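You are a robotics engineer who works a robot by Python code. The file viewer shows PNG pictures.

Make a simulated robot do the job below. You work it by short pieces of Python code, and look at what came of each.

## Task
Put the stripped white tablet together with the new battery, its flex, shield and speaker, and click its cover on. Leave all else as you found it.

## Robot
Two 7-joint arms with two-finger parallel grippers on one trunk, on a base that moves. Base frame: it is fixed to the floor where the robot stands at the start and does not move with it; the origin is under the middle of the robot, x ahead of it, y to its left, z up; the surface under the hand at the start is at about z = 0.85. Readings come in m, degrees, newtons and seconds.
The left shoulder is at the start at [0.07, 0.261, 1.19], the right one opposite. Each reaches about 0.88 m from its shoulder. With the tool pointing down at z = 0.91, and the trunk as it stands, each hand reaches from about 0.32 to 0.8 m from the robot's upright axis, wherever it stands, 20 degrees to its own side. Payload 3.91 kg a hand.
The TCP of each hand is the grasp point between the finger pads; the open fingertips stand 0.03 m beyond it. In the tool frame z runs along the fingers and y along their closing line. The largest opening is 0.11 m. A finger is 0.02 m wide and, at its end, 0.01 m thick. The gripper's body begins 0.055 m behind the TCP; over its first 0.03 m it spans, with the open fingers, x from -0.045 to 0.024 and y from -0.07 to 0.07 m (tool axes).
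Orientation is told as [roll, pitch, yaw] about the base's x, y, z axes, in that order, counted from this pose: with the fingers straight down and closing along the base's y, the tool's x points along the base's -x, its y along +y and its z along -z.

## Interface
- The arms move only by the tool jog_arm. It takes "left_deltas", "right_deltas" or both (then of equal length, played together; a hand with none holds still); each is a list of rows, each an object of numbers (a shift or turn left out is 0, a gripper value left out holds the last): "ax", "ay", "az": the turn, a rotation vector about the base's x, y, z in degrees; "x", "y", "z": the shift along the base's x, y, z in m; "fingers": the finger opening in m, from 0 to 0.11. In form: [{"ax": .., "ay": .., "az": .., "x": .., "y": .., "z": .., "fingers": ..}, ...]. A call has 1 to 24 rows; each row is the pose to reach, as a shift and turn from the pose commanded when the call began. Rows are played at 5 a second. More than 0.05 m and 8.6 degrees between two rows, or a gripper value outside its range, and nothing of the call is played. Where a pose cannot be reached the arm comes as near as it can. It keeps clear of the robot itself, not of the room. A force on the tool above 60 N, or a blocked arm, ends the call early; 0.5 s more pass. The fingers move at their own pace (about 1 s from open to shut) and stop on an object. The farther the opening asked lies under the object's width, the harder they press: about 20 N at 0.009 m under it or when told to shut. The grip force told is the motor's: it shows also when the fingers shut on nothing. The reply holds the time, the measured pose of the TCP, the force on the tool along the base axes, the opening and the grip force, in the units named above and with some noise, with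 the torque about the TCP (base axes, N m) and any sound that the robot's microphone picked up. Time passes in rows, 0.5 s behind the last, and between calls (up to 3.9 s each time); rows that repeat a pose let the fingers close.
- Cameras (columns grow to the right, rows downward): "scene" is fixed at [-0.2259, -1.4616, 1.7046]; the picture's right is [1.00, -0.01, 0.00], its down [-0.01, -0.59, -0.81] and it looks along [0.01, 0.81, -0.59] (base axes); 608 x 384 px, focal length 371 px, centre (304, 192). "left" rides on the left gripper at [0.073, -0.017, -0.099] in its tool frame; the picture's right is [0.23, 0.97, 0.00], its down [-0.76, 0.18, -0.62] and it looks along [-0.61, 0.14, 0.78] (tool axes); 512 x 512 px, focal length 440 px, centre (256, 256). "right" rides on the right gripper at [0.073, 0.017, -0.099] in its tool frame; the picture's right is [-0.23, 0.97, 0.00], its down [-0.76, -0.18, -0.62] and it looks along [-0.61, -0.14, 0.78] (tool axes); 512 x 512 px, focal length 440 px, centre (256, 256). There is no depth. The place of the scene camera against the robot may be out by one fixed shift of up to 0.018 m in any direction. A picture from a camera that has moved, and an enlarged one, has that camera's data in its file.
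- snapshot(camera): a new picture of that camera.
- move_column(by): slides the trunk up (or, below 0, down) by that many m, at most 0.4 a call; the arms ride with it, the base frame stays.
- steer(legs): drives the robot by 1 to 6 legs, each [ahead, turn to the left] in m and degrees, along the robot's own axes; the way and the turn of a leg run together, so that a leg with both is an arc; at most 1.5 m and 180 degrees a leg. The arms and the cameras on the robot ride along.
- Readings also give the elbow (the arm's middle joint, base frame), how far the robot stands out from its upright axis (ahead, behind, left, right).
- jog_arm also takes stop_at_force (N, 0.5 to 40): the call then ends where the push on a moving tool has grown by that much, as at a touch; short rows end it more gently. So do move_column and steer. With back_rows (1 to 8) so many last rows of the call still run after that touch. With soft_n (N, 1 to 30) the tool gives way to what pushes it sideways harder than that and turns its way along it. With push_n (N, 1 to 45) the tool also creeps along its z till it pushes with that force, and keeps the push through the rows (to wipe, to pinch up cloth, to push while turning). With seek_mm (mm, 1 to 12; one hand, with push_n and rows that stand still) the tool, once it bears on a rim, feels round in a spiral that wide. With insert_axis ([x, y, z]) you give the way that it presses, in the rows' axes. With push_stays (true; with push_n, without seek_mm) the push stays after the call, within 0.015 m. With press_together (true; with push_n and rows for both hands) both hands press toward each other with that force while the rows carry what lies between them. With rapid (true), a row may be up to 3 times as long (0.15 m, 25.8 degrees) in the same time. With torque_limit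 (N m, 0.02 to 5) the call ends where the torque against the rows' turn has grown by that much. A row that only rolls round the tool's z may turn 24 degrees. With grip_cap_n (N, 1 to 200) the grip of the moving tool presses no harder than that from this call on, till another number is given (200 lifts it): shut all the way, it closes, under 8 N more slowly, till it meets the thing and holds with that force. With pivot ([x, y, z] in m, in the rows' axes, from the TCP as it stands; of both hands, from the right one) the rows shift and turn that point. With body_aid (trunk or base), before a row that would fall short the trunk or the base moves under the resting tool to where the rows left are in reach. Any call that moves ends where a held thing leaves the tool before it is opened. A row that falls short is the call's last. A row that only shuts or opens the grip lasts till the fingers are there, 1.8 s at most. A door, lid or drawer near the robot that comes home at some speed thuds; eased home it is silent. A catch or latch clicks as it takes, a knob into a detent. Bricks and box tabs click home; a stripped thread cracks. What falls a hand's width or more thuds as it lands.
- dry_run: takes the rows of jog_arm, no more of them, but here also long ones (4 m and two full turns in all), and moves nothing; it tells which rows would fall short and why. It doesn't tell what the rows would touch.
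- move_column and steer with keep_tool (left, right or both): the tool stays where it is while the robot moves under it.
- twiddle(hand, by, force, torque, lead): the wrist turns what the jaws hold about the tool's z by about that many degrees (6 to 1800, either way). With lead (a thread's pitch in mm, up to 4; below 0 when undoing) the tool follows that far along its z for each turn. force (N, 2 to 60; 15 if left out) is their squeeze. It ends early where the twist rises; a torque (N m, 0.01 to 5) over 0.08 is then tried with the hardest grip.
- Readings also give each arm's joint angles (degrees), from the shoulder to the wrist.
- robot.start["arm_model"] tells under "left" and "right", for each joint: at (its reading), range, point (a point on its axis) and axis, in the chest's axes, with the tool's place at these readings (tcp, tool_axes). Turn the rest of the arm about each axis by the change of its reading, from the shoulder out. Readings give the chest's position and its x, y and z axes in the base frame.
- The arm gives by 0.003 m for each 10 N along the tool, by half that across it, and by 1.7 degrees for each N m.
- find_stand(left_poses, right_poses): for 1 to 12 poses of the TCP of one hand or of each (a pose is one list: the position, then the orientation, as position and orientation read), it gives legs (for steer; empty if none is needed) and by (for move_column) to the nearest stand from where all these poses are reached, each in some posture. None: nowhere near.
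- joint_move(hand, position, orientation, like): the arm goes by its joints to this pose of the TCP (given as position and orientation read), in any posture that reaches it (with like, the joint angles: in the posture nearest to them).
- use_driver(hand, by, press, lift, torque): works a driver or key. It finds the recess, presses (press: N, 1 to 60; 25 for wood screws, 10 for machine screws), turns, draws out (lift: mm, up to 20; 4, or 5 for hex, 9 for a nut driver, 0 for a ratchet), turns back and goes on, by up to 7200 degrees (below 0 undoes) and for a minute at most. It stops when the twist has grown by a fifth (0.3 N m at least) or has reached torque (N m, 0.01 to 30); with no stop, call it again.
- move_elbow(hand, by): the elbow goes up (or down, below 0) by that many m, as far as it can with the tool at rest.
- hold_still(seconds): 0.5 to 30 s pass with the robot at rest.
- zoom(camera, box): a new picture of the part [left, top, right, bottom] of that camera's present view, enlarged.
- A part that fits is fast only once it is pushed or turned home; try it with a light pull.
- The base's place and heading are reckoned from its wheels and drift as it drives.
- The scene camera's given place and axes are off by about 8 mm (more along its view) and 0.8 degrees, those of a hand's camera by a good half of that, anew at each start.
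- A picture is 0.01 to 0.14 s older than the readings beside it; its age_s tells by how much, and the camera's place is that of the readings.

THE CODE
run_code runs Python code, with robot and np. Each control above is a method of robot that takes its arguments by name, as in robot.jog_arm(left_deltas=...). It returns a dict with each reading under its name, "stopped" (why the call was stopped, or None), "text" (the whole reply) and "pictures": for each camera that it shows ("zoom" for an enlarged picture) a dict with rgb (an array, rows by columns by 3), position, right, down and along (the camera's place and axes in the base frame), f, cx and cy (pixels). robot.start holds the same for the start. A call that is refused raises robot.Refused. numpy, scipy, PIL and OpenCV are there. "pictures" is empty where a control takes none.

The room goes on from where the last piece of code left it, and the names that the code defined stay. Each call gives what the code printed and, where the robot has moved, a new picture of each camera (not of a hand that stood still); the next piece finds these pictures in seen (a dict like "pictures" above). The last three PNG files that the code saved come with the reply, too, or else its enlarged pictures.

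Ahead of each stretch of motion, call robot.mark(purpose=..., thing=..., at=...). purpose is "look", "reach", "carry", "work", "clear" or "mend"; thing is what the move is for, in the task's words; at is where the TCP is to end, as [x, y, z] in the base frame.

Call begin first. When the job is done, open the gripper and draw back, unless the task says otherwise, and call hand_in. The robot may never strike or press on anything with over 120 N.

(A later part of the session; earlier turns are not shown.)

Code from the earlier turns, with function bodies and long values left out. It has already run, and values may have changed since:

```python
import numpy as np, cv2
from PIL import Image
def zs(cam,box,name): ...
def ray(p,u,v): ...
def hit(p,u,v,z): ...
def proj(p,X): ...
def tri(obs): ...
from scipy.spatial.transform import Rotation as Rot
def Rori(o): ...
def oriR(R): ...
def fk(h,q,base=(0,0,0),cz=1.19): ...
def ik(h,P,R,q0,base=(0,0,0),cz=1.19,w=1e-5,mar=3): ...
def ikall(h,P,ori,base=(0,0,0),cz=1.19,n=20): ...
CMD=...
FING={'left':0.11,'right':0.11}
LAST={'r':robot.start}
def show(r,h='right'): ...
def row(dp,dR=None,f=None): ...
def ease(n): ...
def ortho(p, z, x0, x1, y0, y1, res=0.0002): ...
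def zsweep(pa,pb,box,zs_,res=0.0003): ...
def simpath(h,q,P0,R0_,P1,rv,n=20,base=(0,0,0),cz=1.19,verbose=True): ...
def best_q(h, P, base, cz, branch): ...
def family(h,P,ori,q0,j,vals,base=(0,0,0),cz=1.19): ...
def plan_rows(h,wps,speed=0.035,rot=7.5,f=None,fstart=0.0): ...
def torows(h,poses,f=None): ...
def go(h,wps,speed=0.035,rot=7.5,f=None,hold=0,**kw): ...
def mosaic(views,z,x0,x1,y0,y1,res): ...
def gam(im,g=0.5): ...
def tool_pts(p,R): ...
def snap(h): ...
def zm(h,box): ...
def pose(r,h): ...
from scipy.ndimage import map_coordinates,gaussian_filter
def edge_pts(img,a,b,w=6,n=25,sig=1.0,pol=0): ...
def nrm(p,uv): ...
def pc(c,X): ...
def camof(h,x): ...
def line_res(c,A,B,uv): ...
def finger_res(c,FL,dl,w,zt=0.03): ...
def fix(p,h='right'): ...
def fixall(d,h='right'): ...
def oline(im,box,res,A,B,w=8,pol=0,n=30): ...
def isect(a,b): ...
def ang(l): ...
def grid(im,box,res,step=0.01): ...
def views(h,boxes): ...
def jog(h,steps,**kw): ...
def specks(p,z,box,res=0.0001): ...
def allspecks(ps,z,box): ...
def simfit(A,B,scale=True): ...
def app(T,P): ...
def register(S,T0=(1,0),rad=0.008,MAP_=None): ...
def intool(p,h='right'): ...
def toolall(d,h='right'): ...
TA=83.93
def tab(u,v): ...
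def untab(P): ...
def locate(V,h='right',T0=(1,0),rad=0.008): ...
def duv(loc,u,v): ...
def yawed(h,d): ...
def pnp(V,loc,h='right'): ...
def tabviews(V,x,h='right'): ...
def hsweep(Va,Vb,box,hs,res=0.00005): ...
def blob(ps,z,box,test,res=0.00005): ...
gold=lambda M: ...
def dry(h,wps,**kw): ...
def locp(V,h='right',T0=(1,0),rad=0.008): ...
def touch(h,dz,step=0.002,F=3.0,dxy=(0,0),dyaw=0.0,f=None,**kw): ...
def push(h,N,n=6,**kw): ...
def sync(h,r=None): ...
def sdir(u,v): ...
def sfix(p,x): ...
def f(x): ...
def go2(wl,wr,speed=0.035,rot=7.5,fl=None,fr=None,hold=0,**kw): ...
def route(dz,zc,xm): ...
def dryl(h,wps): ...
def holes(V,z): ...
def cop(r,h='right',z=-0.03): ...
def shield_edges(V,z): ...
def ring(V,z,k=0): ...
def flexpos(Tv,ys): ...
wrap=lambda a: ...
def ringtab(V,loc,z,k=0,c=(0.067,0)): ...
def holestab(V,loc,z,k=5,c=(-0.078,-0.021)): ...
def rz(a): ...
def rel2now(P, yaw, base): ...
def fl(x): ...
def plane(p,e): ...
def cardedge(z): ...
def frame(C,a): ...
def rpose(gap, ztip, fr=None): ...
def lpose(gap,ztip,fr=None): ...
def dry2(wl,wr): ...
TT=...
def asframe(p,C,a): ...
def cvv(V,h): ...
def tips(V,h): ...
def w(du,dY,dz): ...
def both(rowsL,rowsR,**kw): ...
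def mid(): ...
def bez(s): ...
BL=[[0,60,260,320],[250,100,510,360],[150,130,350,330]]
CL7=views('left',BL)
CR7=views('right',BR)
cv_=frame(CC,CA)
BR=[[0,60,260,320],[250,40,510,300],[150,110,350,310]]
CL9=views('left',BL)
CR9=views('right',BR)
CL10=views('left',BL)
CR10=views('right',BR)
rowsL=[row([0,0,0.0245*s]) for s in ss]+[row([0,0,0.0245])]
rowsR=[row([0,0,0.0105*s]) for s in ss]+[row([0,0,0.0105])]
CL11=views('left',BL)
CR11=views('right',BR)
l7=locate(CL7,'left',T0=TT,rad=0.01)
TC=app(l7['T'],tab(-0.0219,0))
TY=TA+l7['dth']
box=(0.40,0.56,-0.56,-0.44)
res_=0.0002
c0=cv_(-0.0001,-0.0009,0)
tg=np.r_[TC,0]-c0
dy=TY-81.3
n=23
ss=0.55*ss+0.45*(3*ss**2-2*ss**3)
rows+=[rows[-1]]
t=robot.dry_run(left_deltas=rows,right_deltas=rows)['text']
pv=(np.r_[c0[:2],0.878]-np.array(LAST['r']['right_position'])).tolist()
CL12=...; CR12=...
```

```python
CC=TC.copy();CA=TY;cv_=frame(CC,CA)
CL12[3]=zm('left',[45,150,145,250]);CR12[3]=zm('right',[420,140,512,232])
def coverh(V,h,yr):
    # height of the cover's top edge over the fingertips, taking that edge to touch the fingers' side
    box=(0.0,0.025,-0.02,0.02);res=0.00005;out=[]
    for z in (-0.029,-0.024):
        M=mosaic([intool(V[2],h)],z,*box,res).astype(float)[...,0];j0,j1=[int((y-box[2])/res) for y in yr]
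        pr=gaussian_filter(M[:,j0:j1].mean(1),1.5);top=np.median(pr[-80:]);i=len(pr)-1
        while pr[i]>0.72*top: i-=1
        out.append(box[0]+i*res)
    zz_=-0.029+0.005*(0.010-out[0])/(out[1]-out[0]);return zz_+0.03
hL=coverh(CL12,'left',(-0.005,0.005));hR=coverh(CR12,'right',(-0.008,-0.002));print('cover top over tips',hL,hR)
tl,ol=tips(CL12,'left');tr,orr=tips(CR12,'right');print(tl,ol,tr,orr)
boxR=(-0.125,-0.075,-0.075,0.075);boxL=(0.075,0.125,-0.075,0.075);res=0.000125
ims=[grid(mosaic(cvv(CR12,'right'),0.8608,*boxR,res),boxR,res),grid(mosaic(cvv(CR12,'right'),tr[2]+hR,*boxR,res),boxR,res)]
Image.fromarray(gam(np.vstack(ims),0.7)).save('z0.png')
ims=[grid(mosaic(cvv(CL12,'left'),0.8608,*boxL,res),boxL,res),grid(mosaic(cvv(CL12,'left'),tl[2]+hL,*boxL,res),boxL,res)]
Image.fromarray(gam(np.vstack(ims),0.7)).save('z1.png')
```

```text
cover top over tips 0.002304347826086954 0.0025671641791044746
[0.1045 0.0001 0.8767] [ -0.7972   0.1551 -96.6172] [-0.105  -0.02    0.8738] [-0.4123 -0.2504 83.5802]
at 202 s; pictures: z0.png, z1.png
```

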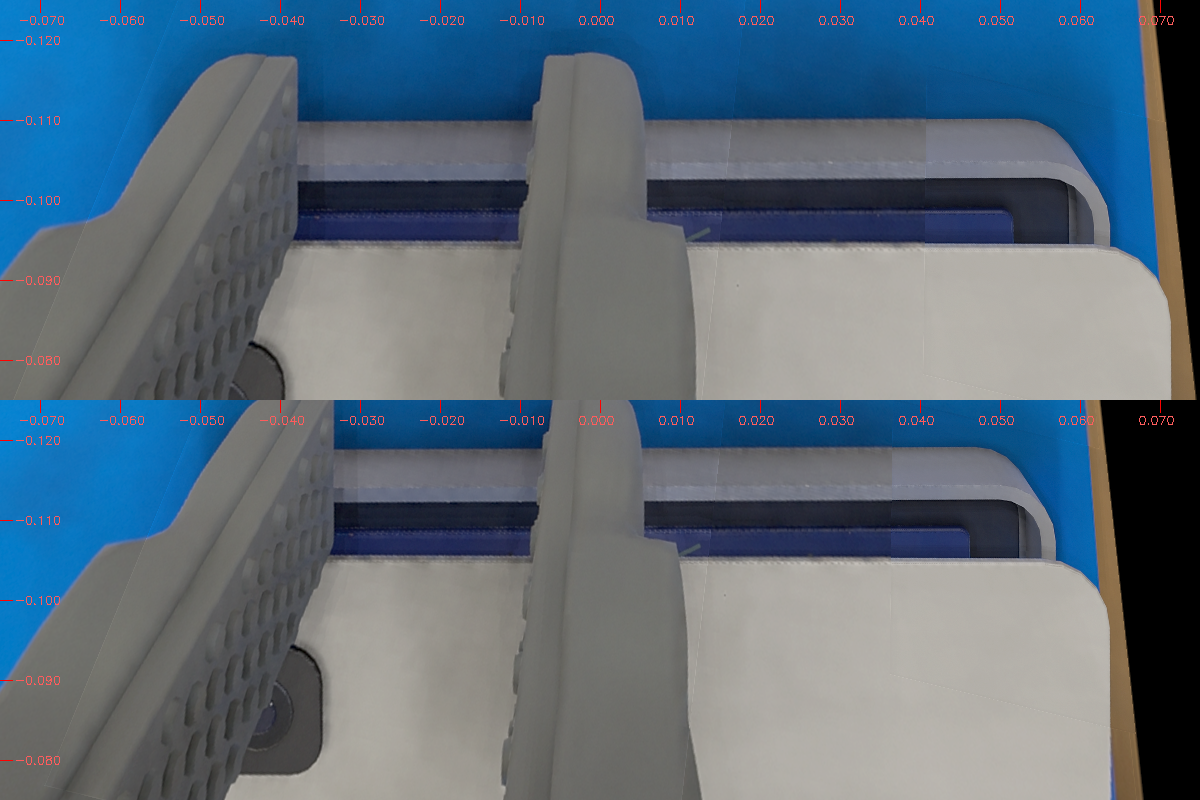

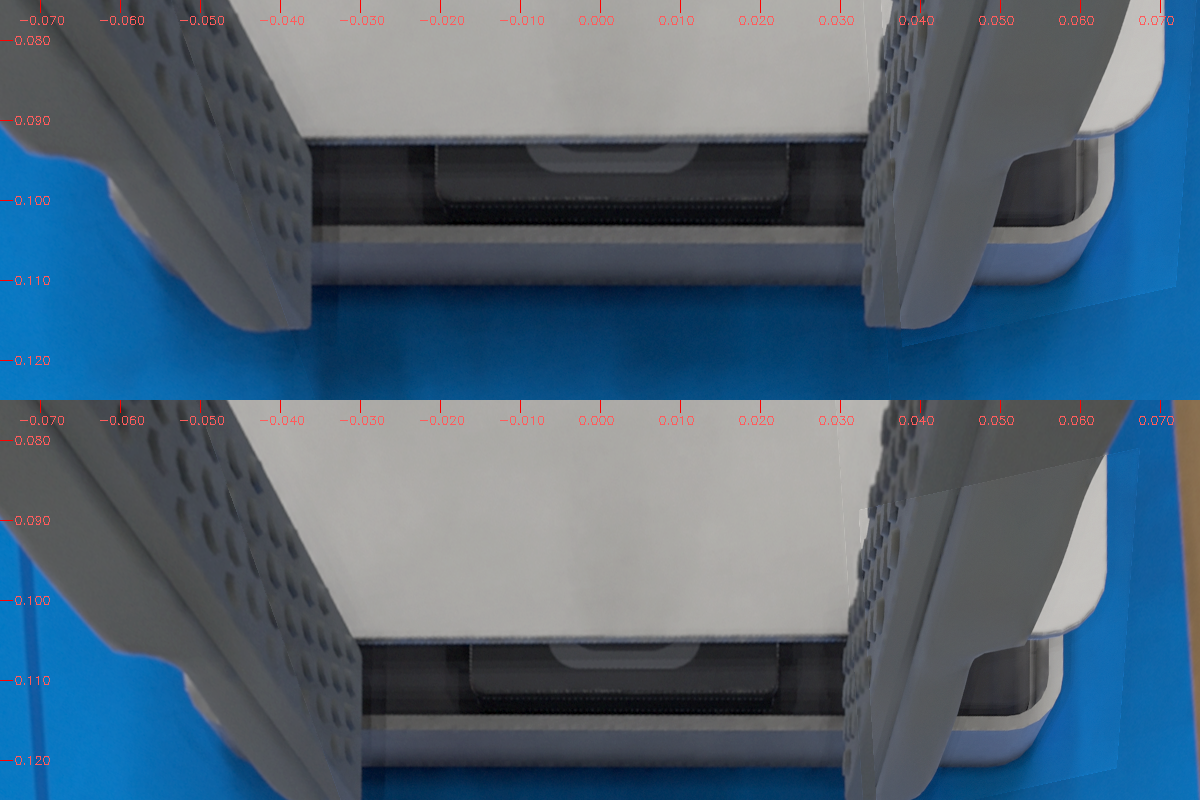

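```python
ss=ease(8)
dl=w(0.0006,0.0009,0.8653-(tl[2]+hL));dr=w(0.0006,0.0,0.8653-(tr[2]+hR))
rowsL=[row(dl*s) for s in ss]+[row(dl)];rowsR=[row(dr*s) for s in ss]+[row(dr)]
r=both(rowsL,rowsR,push_n=18,press_together=True,pivot=mid())
def look_ends():
    global CLx,CRx,tl,tr,hL,hR
    CLx=views('left',BL+[[45,150,145,250]]);CRx=views('right',BR+[[420,140,512,232]])
    hL=coverh(CLx,'left',(-0.005,0.005));hR=coverh(CRx,'right',(-0.008,-0.002));print('cover top over tips',hL,hR)
    tl,ol=tips(CLx,'left');tr,orr=tips(CRx,'right');print(tl,ol,tr,orr)
    bR=(-0.118,-0.083,-0.04,0.075);bL=(0.083,0.118,-0.04,0.075);rs=0.0001
    ims=[grid(mosaic(cvv(CRx,'right'),z,*bR,rs),bR,rs,0.005) for z in (0.8608,tr[2]+hR)];Image.fromarray(gam(np.vstack(ims),0.7)).save('z0.png')
    ims=[grid(mosaic(cvv(CLx,'left'),z,*bL,rs),bL,rs,0.005) for z in (0.8608,tl[2]+hL)];Image.fromarray(gam(np.vstack(ims),0.7)).save('z1.png')
look_ends()
```

```text
t 204.4 stop None | pos [0.4997, -0.3087, 0.8922] ori [-0.9, 0.2, -96.5] F [2.1, 18.1, 0.5] T [0.47, -0.02, 0.15] open 0.0602 grip 0.0 q [83.0, 22.0, -113.2, 129.0, -73.4, -20.3, 104.2] elb [0.5995, -0.1098, 1.2292]
    ["left joints allow a turn about the tool's z of: [270.0, -70.0]", "right joints allow a turn about the tool's z of: [60.0, -290.0]", 'stops so far: 1']
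t 204.4 stop None | pos [0.4925, -0.5379, 0.8925] ori [-0.3, -0.1, 83.5] F [-1.1, -17.4, 0.6] T [-0.48, 0.05, 0.04] open 0.0267 grip 0.1 q [87.1, 4.0, -115.8, 117.7, -67.8, -14.8, 112.6] elb [0.5623, -0.7412, 1.2524]
    ["left joints allow a turn about the tool's z of: [270.0, -70.0]", "right joints allow a turn about the tool's z of: [60.0, -290.0]", 'stops so far: 1']
cover top over tips 0.002304347826086954 0.0026176470588235266
[ 0.1048 -0.001   0.8631] [ -0.8154   0.1301 -96.5603] [-0.1045 -0.0206  0.8635] [-0.4697 -0.2467 83.6628]
at 204 s; pictures: scene, right, left, z0.png, z1.png
```

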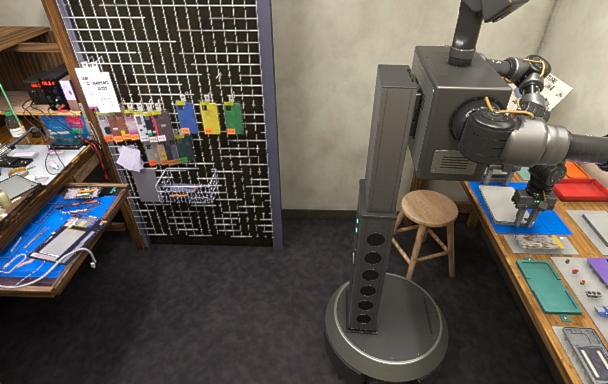

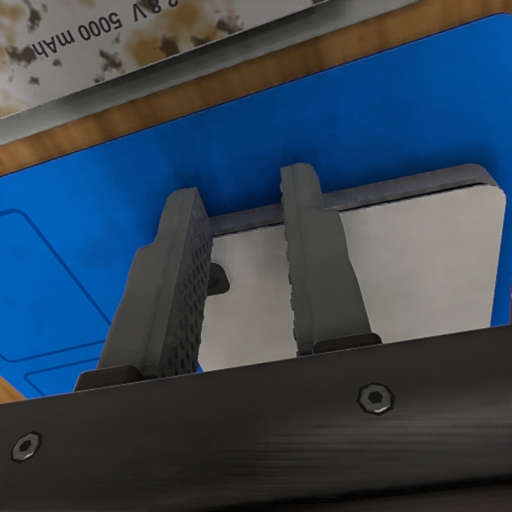

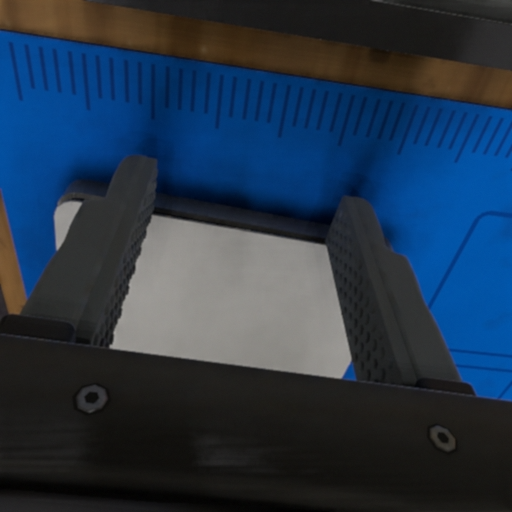

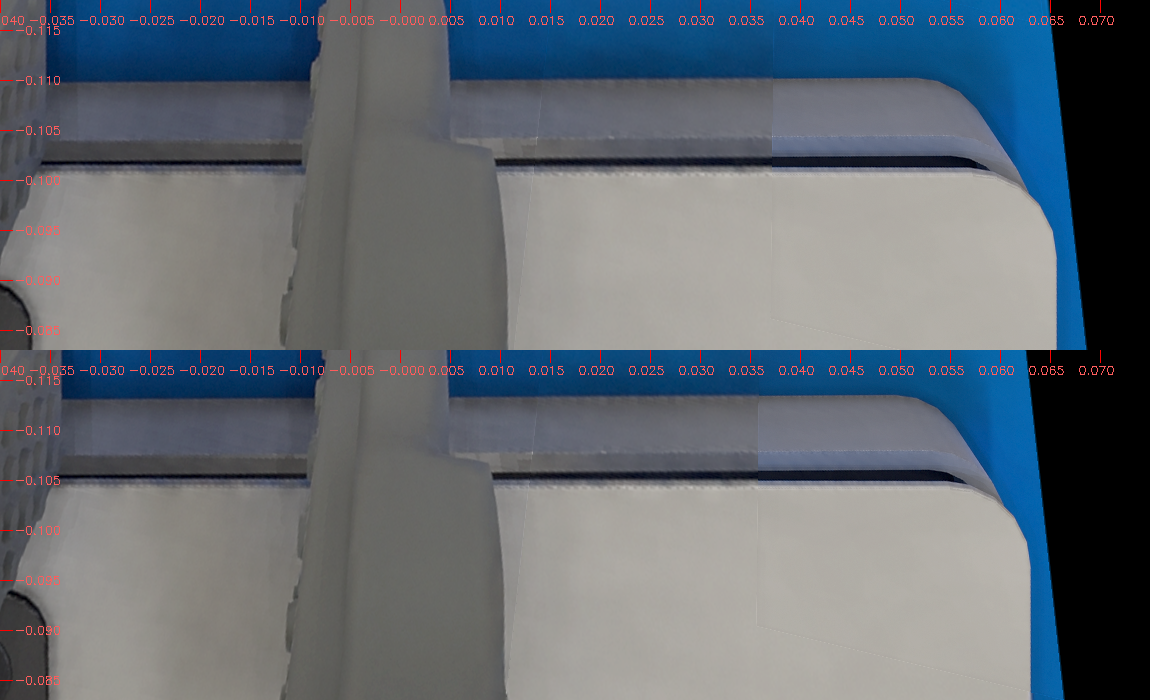

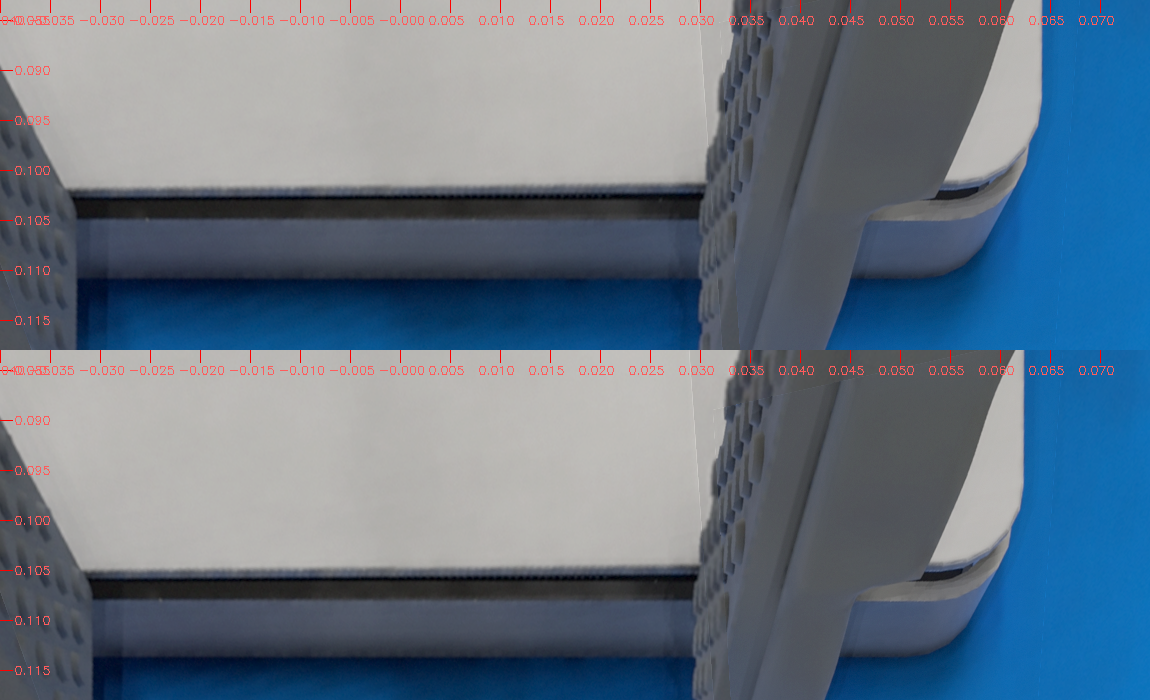

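```python
import inspect
look_ends()
Image.fromarray(np.hstack([CLx['full']['rgb'],CRx['full']['rgb']])).save('z2.png')
```

```text
cover top over tips 0.002304347826086954 0.0026176470588235266
[ 0.1048 -0.001   0.8631] [ -0.8154   0.1301 -96.5603] [-0.1045 -0.0206  0.8635] [-0.4697 -0.2467 83.6628]
at 204 s; pictures: z0.png, z1.png, z2.png
```

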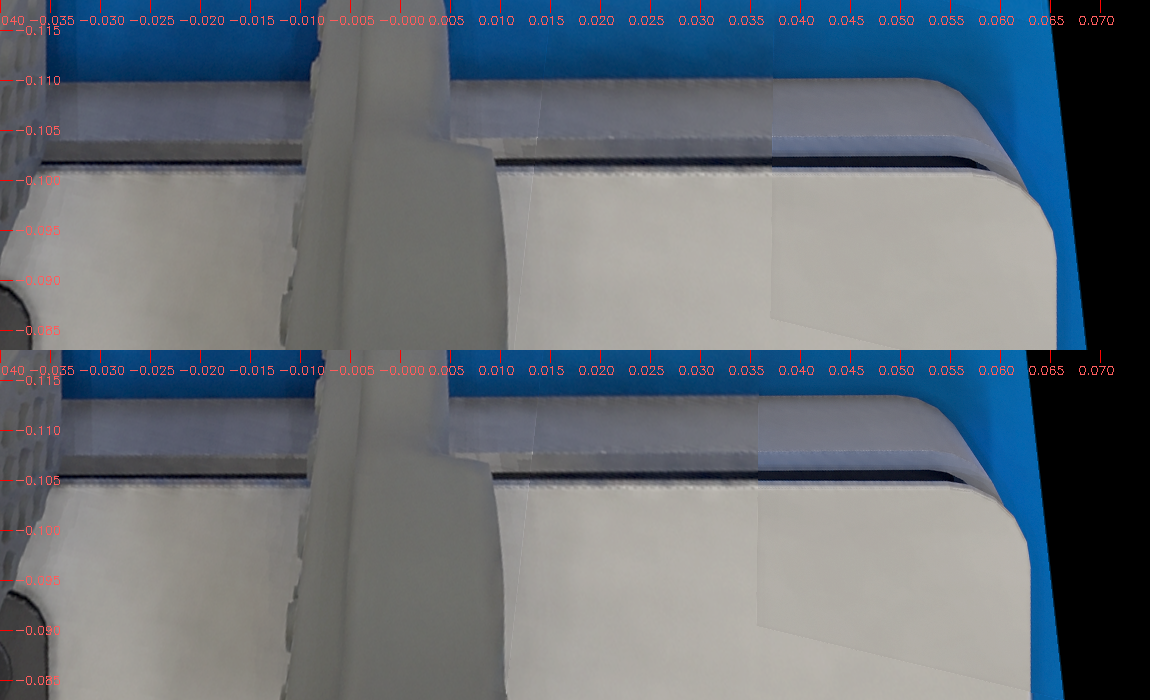

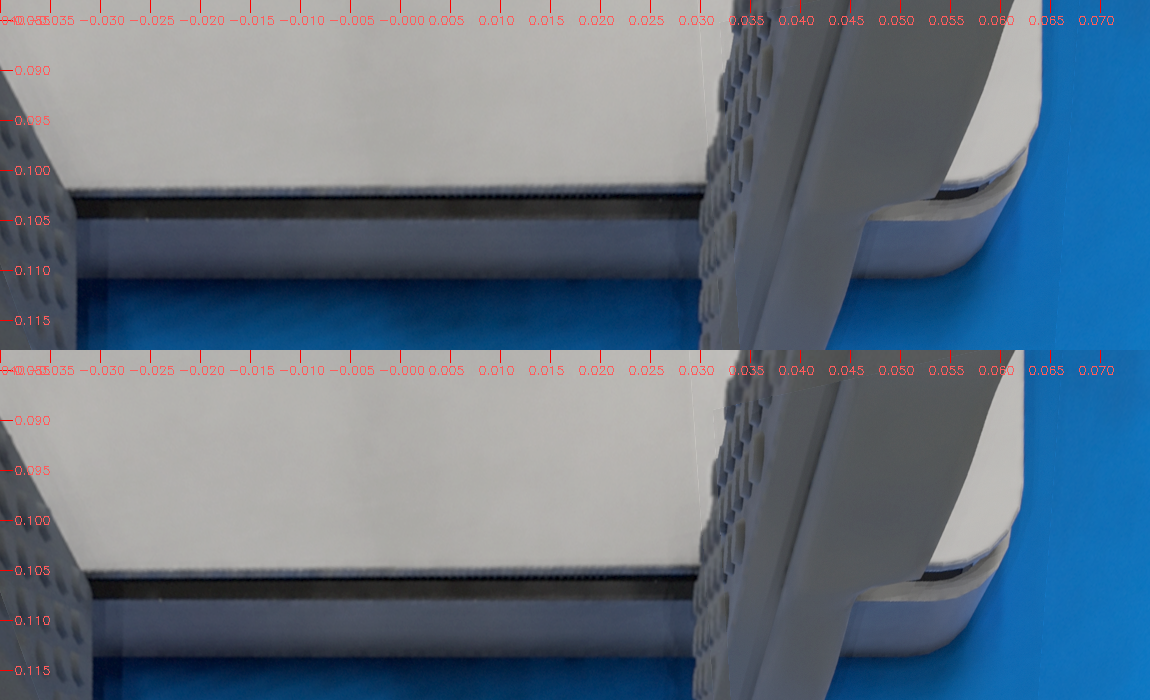

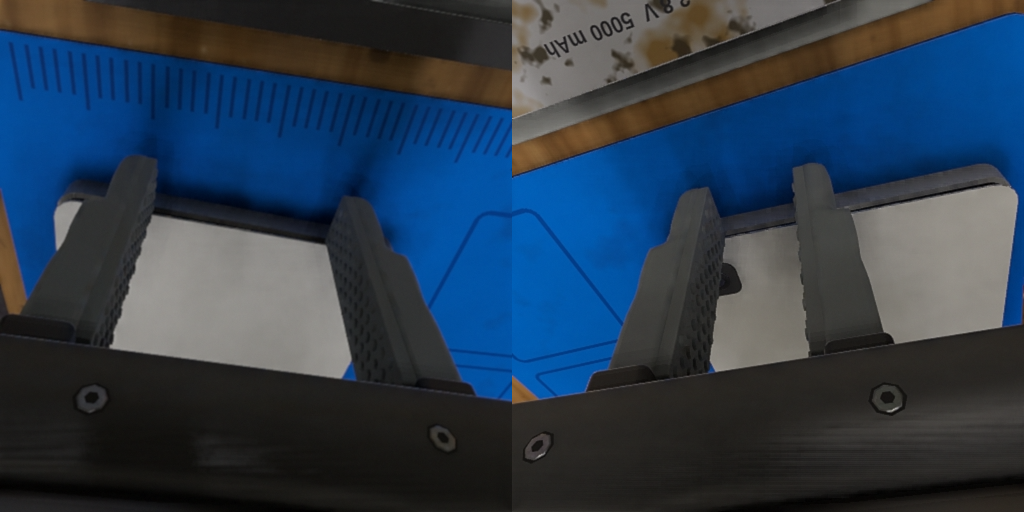

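```python
r=LAST['r']
robot.mark(purpose='carry',thing='cover',at=(np.array(r['right_position'])+w(0,0.0005,-0.0035)).tolist())
n=5
rows=[row(w(0,0.00085,-0.002)*s,Rot.from_euler('z',0.19*s,degrees=True).as_matrix()) for s in ease(n)]
r=both(rows,rows,push_n=18,press_together=True,pivot=mid())
look_ends()
```

```text
t 205.7 stop None | pos [0.4993, -0.3087, 0.8918] ori [-0.6, 0.1, -96.3] F [0.8, 17.0, 1.8] T [0.45, -0.1, 0.23] open 0.0602 grip 0.1 q [82.9, 22.1, -113.3, 129.1, -73.4, -20.6, 104.3] elb [0.6013, -0.1074, 1.2257]
    ["left joints allow a turn about the tool's z of: [270.0, -70.0]", "right joints allow a turn about the tool's z of: [60.0, -290.0]", 'stops so far: 1']
t 205.7 stop None | pos [0.493, -0.538, 0.8912] ori [-0.4, -0.2, 84.0] F [-1.5, -18.3, 0.3] T [-0.51, -0.05, 0.0] open 0.0267 grip 0.1 q [86.8, 3.9, -116.0, 117.3, -67.8, -15.0, 112.0] elb [0.5633, -0.74, 1.2525]
    ["left joints allow a turn about the tool's z of: [270.0, -70.0]", "right joints allow a turn about the tool's z of: [60.0, -290.0]", 'stops so far: 1']
cover top over tips 0.002357142857142853 0.0025671641791044746
[0.1043 0.0001 0.8625] [ -0.6223   0.0407 -96.421 ] [-0.1044 -0.0205  0.8619] [-0.4812 -0.2218 84.0161]
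at 206 s; pictures: scene, z0.png, z1.png
```

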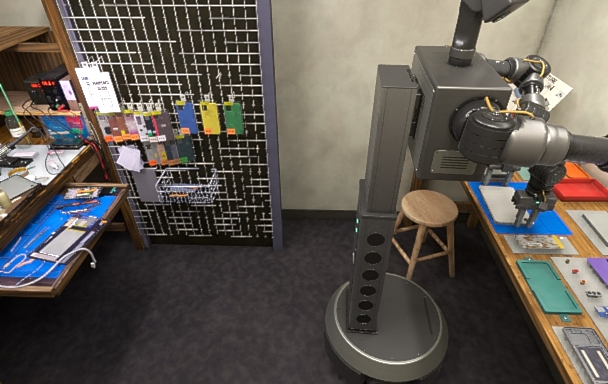

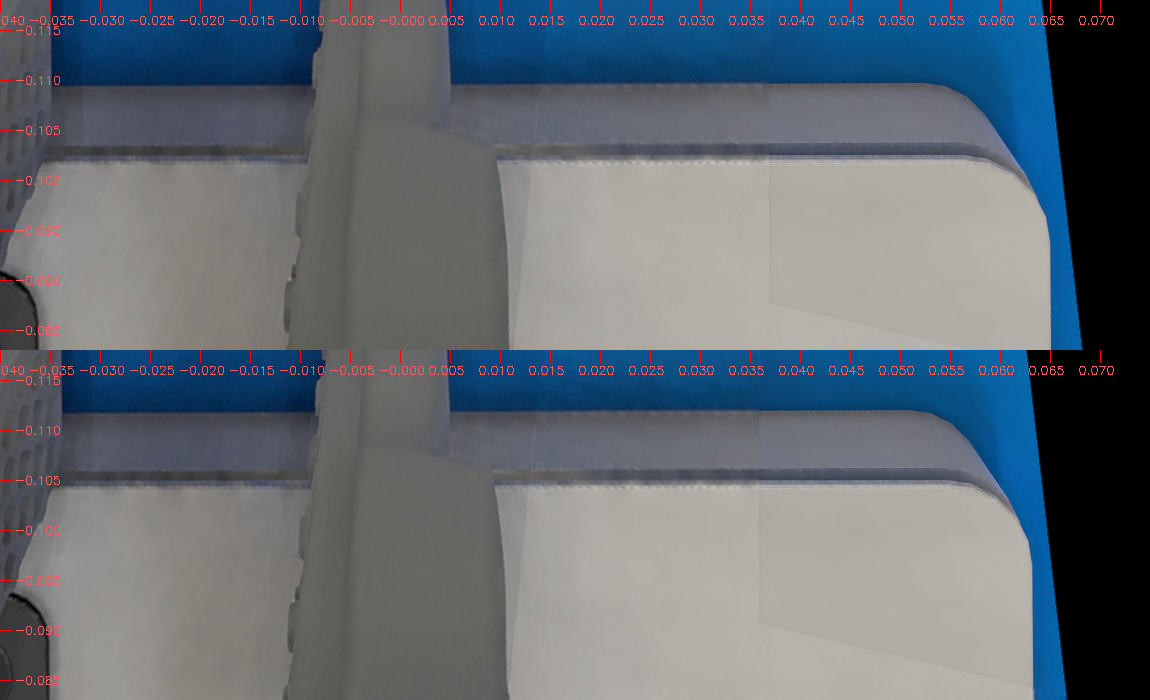

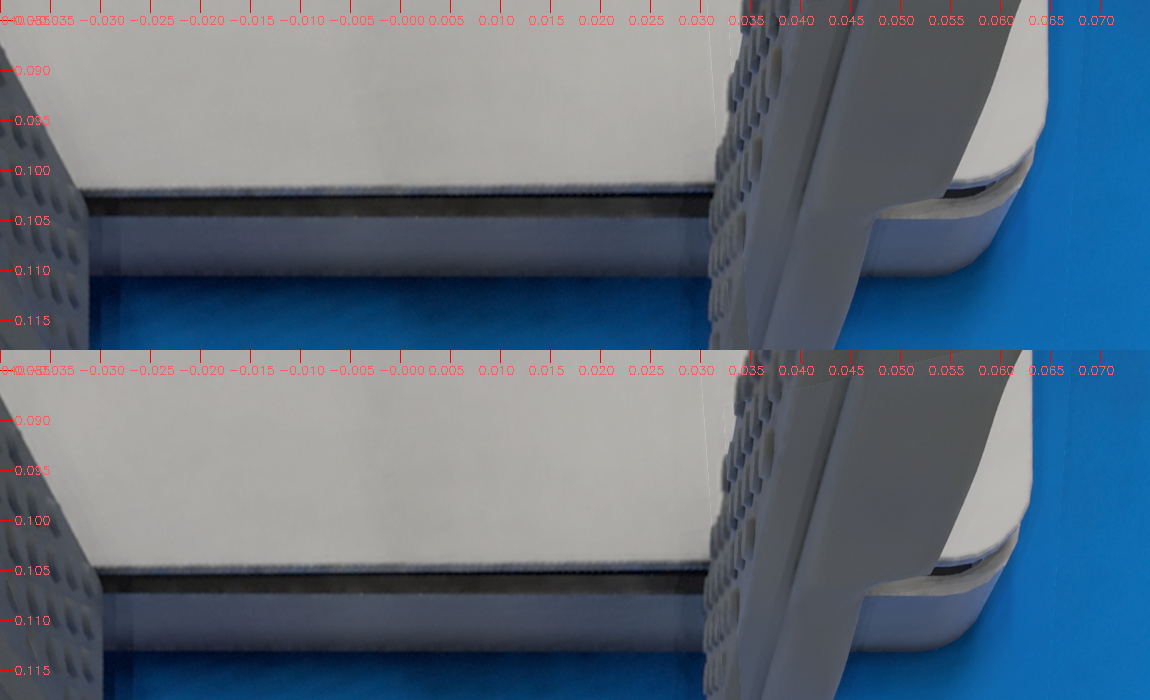

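```python
r=LAST['r']
n=5
rows=[row(w(0,0.0002,-0.0025)*s) for s in ease(n)]
rows+= [rows[-1]]*2
r=both(rows,rows,push_n=18,press_together=True,pivot=mid())
look_ends()
```

```text
t 207.3 stop None | pos [0.4981, -0.3079, 0.8906] ori [-0.2, 0.1, -96.4] F [3.1, 19.4, 10.7] T [0.41, -0.25, 0.18] open 0.0602 grip 0.0 q [82.7, 22.1, -113.3, 129.3, -73.5, -21.4, 104.5] elb [0.6021, -0.1083, 1.2264]
    ["left joints allow a turn about the tool's z of: [270.0, -70.0]", "right joints allow a turn about the tool's z of: [60.0, -290.0]", 'stops so far: 1']
t 207.3 stop None | pos [0.4928, -0.5381, 0.8905] ori [-0.8, -0.2, 83.7] F [-0.4, -18.1, 2.3] T [-0.51, -0.14, -0.07] open 0.0266 grip 0.1 q [86.6, 3.7, -116.2, 117.5, -67.9, -15.7, 112.4] elb [0.5647, -0.7392, 1.2454]
    ["left joints allow a turn about the tool's z of: [270.0, -70.0]", "right joints allow a turn about the tool's z of: [60.0, -290.0]", 'stops so far: 1']
cover top over tips 0.002304347826086954 0.002641791044776118
[ 0.1052 -0.0009  0.8618] [ -0.1045  -0.122  -96.5534] [-0.1036 -0.0195  0.8588] [-0.7708 -0.2614 83.856 ]
at 207 s; pictures: scene, z0.png, z1.png
```

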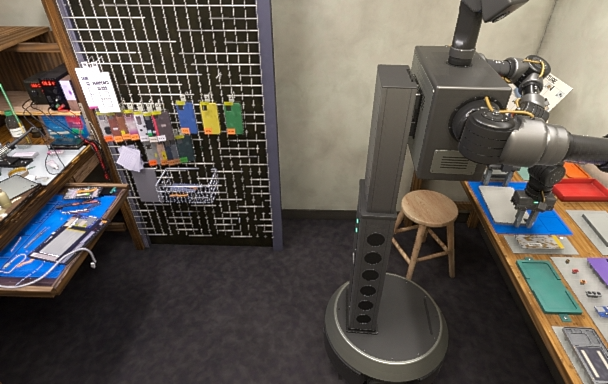

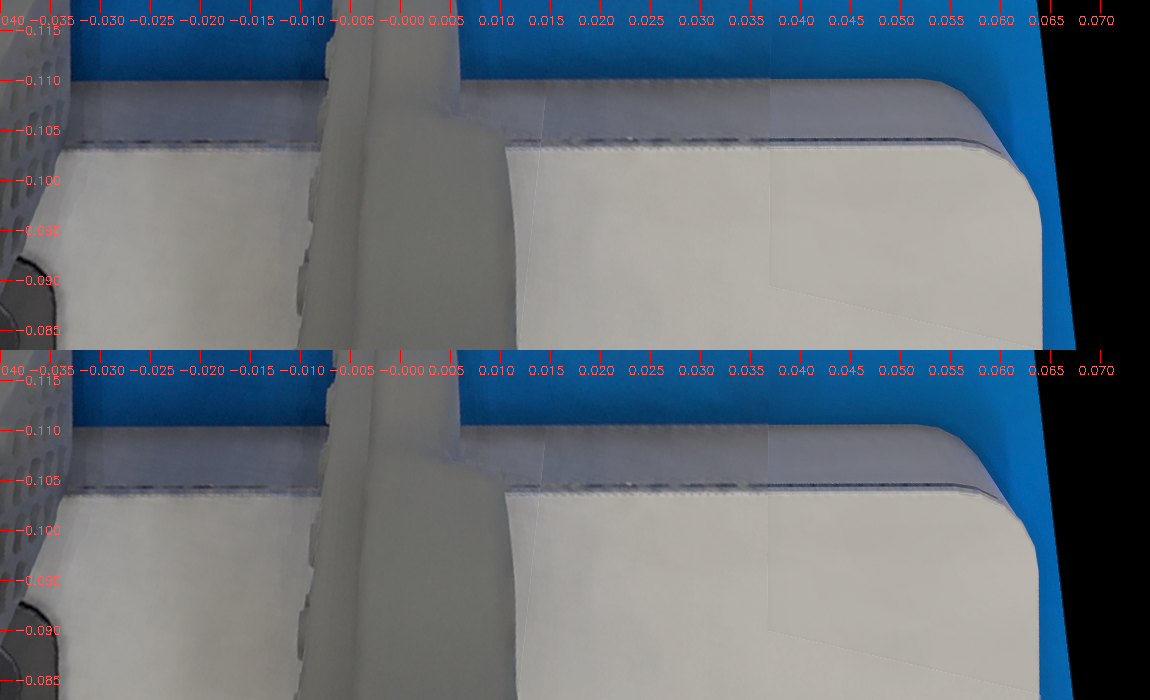

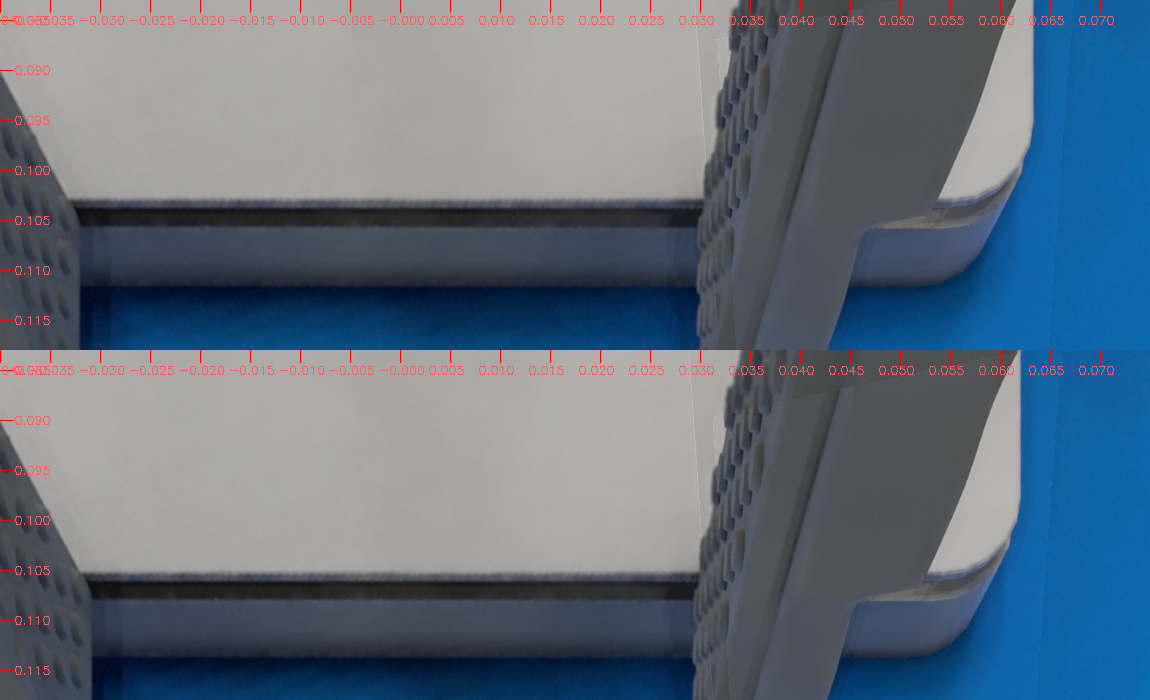

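```python
a=zm('left',[40,140,170,270]);b=zm('left',[290,170,420,300])
Image.fromarray(gam(np.hstack([a['rgb'],b['rgb']]),0.6)).save('z0.png')
a=zm('right',[140,160,270,290]);b=zm('right',[400,130,512,242])
Image.fromarray(gam(np.hstack([a['rgb'],b['rgb']]),0.6)).save('z1.png')
zs('scene',[475,178,555,230],'z2.png');
```

```text
at 207 s; pictures: z0.png, z1.png, z2.png
```

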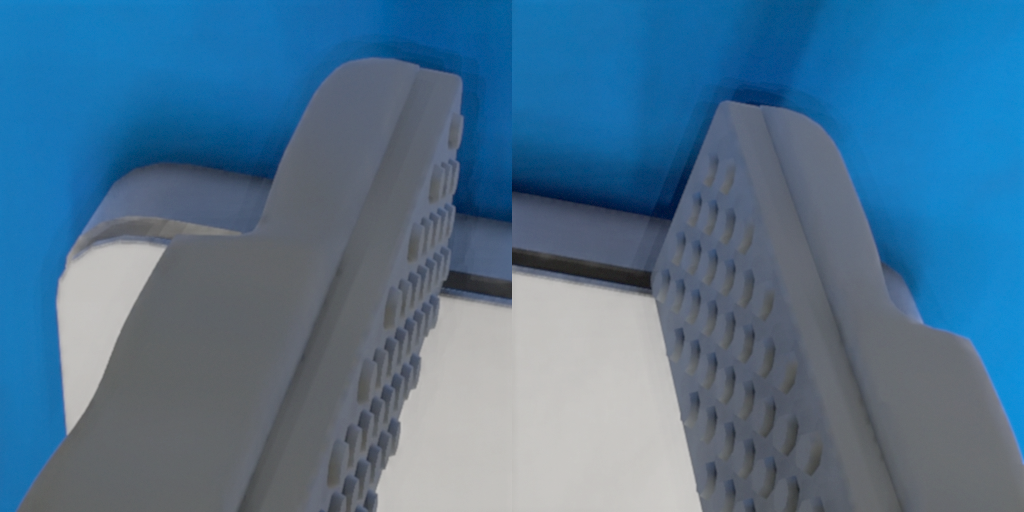

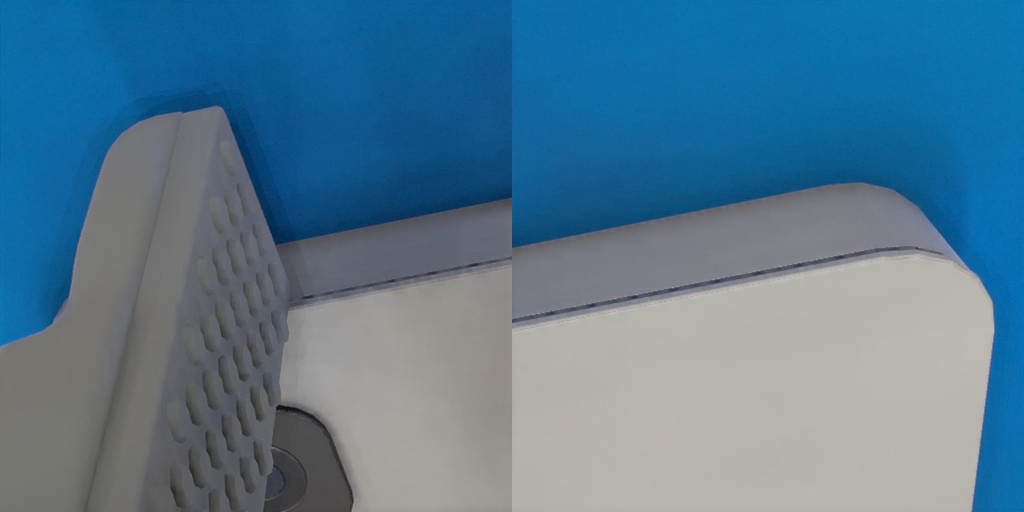

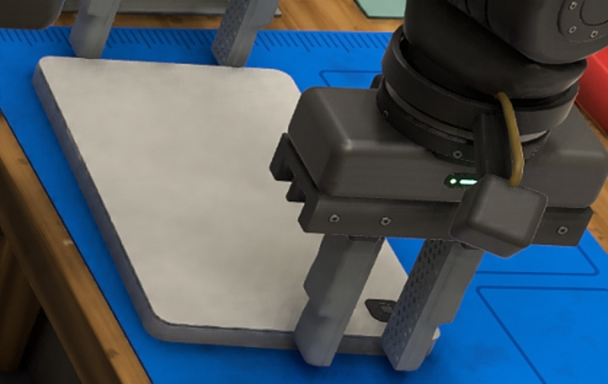

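```python
r=LAST['r']
robot.mark(purpose='clear',thing='cover',at=(np.array(r['right_position'])+w(-0.010,0,0.035)).tolist())
L=[(1.5,1.5),(3.3,3.0),(5.5,3.8),(9,7),(12,18),(14,30),(15,37)]
R=[(-1.5,0.3),(-3.3,0.6),(-5.5,1.0),(-8.5,4),(-10,15),(-10,28),(-10,35)]
r=both([row(w(a/1e3,0,b/1e3)) for a,b in L],[row(w(a/1e3,0,b/1e3)) for a,b in R])
for h in ('left','right'): CMD[h]=[np.array(r[h+'_position']),Rori(r[h+'_orientation'])]
```

```text
t 209.1 stop None | pos [0.499, -0.299, 0.9264] ori [-0.7, -1.3, -96.7] F [0.3, 1.0, -0.3] T [-0.02, -0.01, -0.01] open 0.0603 grip 0.2 q [89.4, 24.1, -114.6, 134.2, -70.5, -17.1, 105.8] elb [0.6003, -0.0937, 1.267]
    ["left joints allow a turn about the tool's z of: [270.0, -60.0]", "right joints allow a turn about the tool's z of: [50.0, -290.0]", 'stops so far: 1']
t 209.1 stop None | pos [0.4917, -0.5408, 0.9241] ori [-0.5, -1.6, 83.9] F [-0.2, 0.7, -1.0] T [-0.02, -0.04, -0.02] open 0.0267 grip 0.0 q [90.3, 5.8, -113.2, 122.3, -68.6, -13.0, 114.8] elb [0.562, -0.7545, 1.2747]
    ["left joints allow a turn about the tool's z of: [270.0, -60.0]", "right joints allow a turn about the tool's z of: [50.0, -290.0]", 'stops so far: 1']
at 209 s; pictures: scene, right, left
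```

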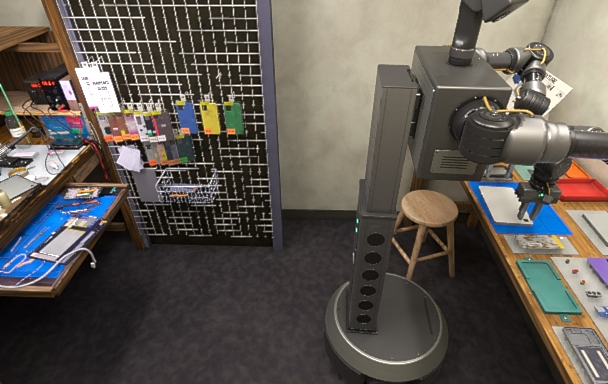

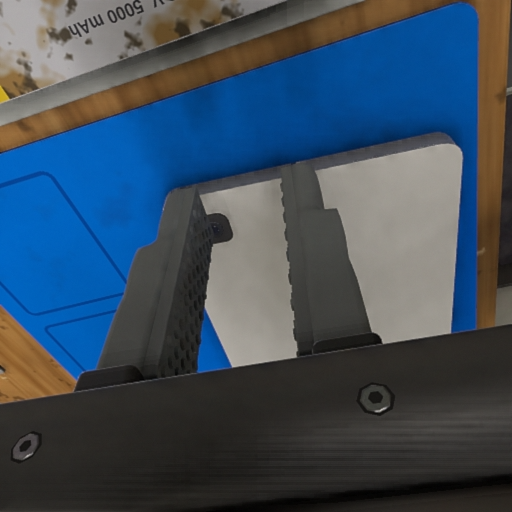

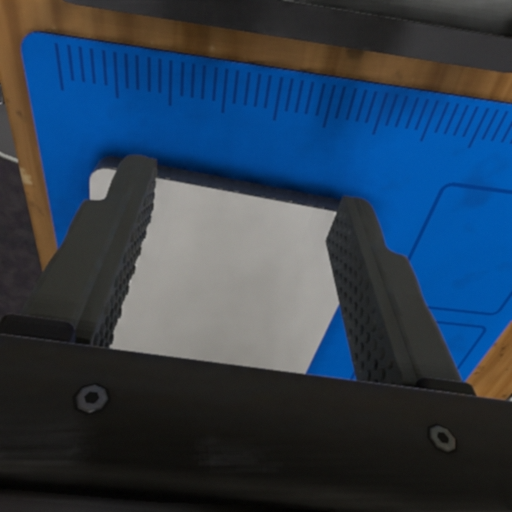

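```python
a=zm('left',[75,135,160,220]);b=zm('left',[160,140,260,240]);c=zm('left',[255,160,355,260])
d=zm('right',[155,160,245,250]);e=zm('right',[300,110,400,210]);f=zm('right',[390,115,475,200])
Image.fromarray(gam(np.vstack([np.hstack([a['rgb'],b['rgb'],c['rgb']]),np.hstack([d['rgb'],e['rgb'],f['rgb']])]),0.6)).save('z0.png')
zs('scene',[475,178,555,230],'z2.png');
```

```text
at 209 s; pictures: z0.png, z2.png
```

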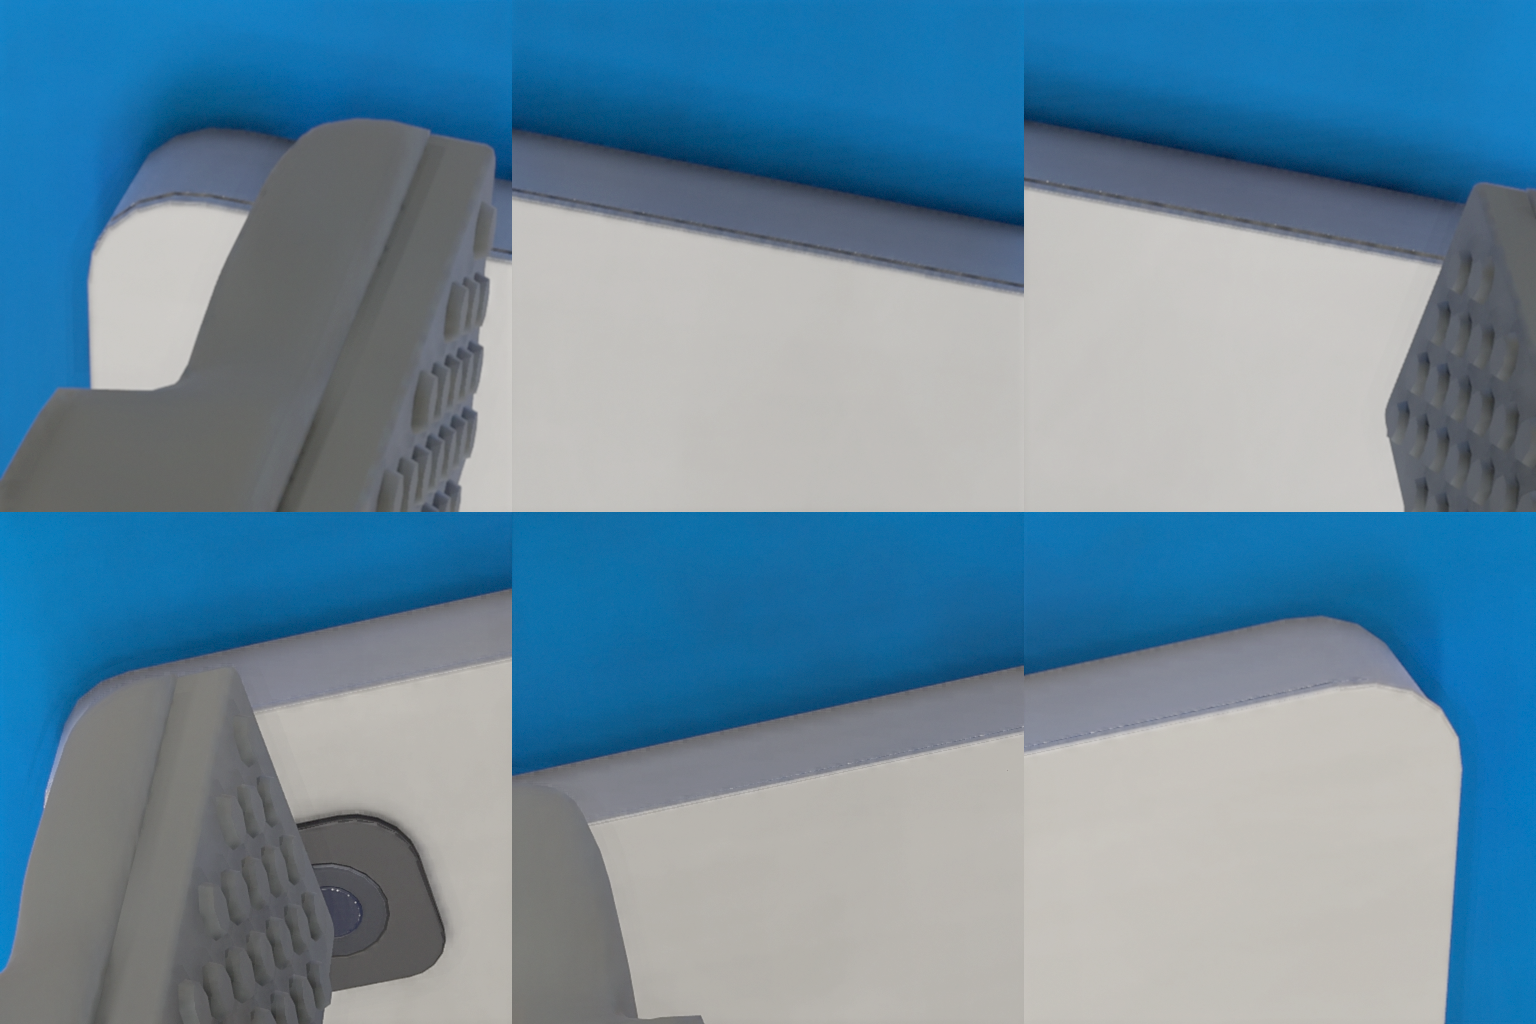

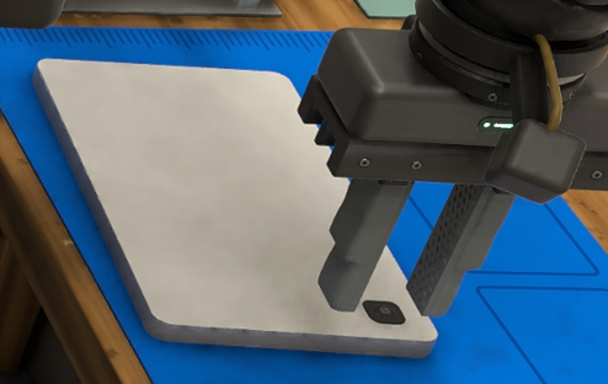

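```python
zs('scene',[440,110,608,220],'z2.png')
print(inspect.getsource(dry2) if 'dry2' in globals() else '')
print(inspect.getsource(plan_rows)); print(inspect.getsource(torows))
print(FING, CMD)
```

```text
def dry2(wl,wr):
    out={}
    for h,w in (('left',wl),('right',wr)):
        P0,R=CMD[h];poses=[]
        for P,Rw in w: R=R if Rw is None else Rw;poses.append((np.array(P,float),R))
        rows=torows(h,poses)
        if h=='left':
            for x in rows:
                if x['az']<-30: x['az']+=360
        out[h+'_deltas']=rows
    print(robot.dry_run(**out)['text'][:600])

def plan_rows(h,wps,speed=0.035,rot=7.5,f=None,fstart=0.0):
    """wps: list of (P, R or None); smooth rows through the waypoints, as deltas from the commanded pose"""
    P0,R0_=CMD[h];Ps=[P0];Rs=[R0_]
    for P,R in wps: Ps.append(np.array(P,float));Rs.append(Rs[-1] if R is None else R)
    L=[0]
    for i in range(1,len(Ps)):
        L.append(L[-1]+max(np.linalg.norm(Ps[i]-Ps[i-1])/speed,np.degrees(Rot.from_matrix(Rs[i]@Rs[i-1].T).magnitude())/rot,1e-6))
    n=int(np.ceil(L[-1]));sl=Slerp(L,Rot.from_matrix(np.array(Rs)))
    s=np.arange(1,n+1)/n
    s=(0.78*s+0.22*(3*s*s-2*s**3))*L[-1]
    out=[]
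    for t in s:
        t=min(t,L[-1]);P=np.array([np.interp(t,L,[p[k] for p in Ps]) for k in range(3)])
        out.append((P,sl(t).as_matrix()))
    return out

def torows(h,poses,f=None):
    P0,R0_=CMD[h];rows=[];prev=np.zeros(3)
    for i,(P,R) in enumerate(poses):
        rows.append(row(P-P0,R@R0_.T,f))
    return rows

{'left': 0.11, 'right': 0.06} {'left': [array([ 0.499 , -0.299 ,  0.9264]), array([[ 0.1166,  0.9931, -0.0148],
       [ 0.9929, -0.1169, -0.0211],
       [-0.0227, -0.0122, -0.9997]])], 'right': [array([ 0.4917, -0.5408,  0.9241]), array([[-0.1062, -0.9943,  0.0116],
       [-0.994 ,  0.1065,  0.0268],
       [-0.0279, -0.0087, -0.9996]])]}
at 209 s; pictures: z2.png
```

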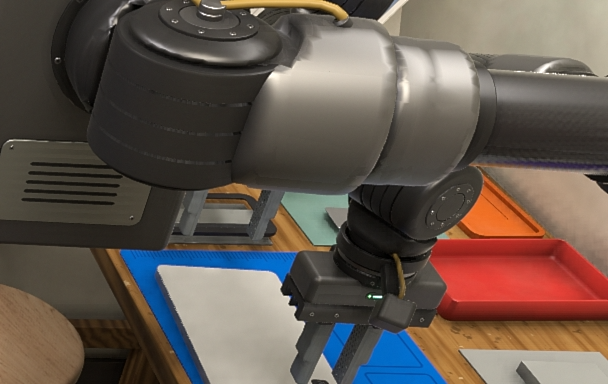

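```python
wl=[([0.503,-0.245,0.99],None)]
wr=[([0.4875,-0.455,0.918],Rori([0,0,83.6])),([0.4857,-0.4221,0.903],None)]
dry2(wl,wr)
robot.mark(purpose='reach',thing='cover',at=[0.4857,-0.4221,0.8925])
r=go2(wl,wr,speed=0.025,fl=0.09,fr=0.0)
r=touch('right',-0.014,step=0.002,F=3.0)
```

```text
Traceback (most recent call last):
  File "code134", line 3, in <module>
    dry2(wl,wr)
    ~~~~^^^^^^^
  File "code109", line 26, in dry2
    print(robot.dry_run(**out)['text'][:600])
          ~~~~~~~~~~~~~^^^^^^^
Refused: give rows for one hand, or as many for the one as for the other
at 209 s; pictures: none, as the robot has not moved
```

```python
wl=[([0.5015,-0.265,0.968],None),([0.503,-0.245,0.99],None)]
dry2(wl,wr)
```

```text
every row is in reach
at 209 s; pictures: scene
```

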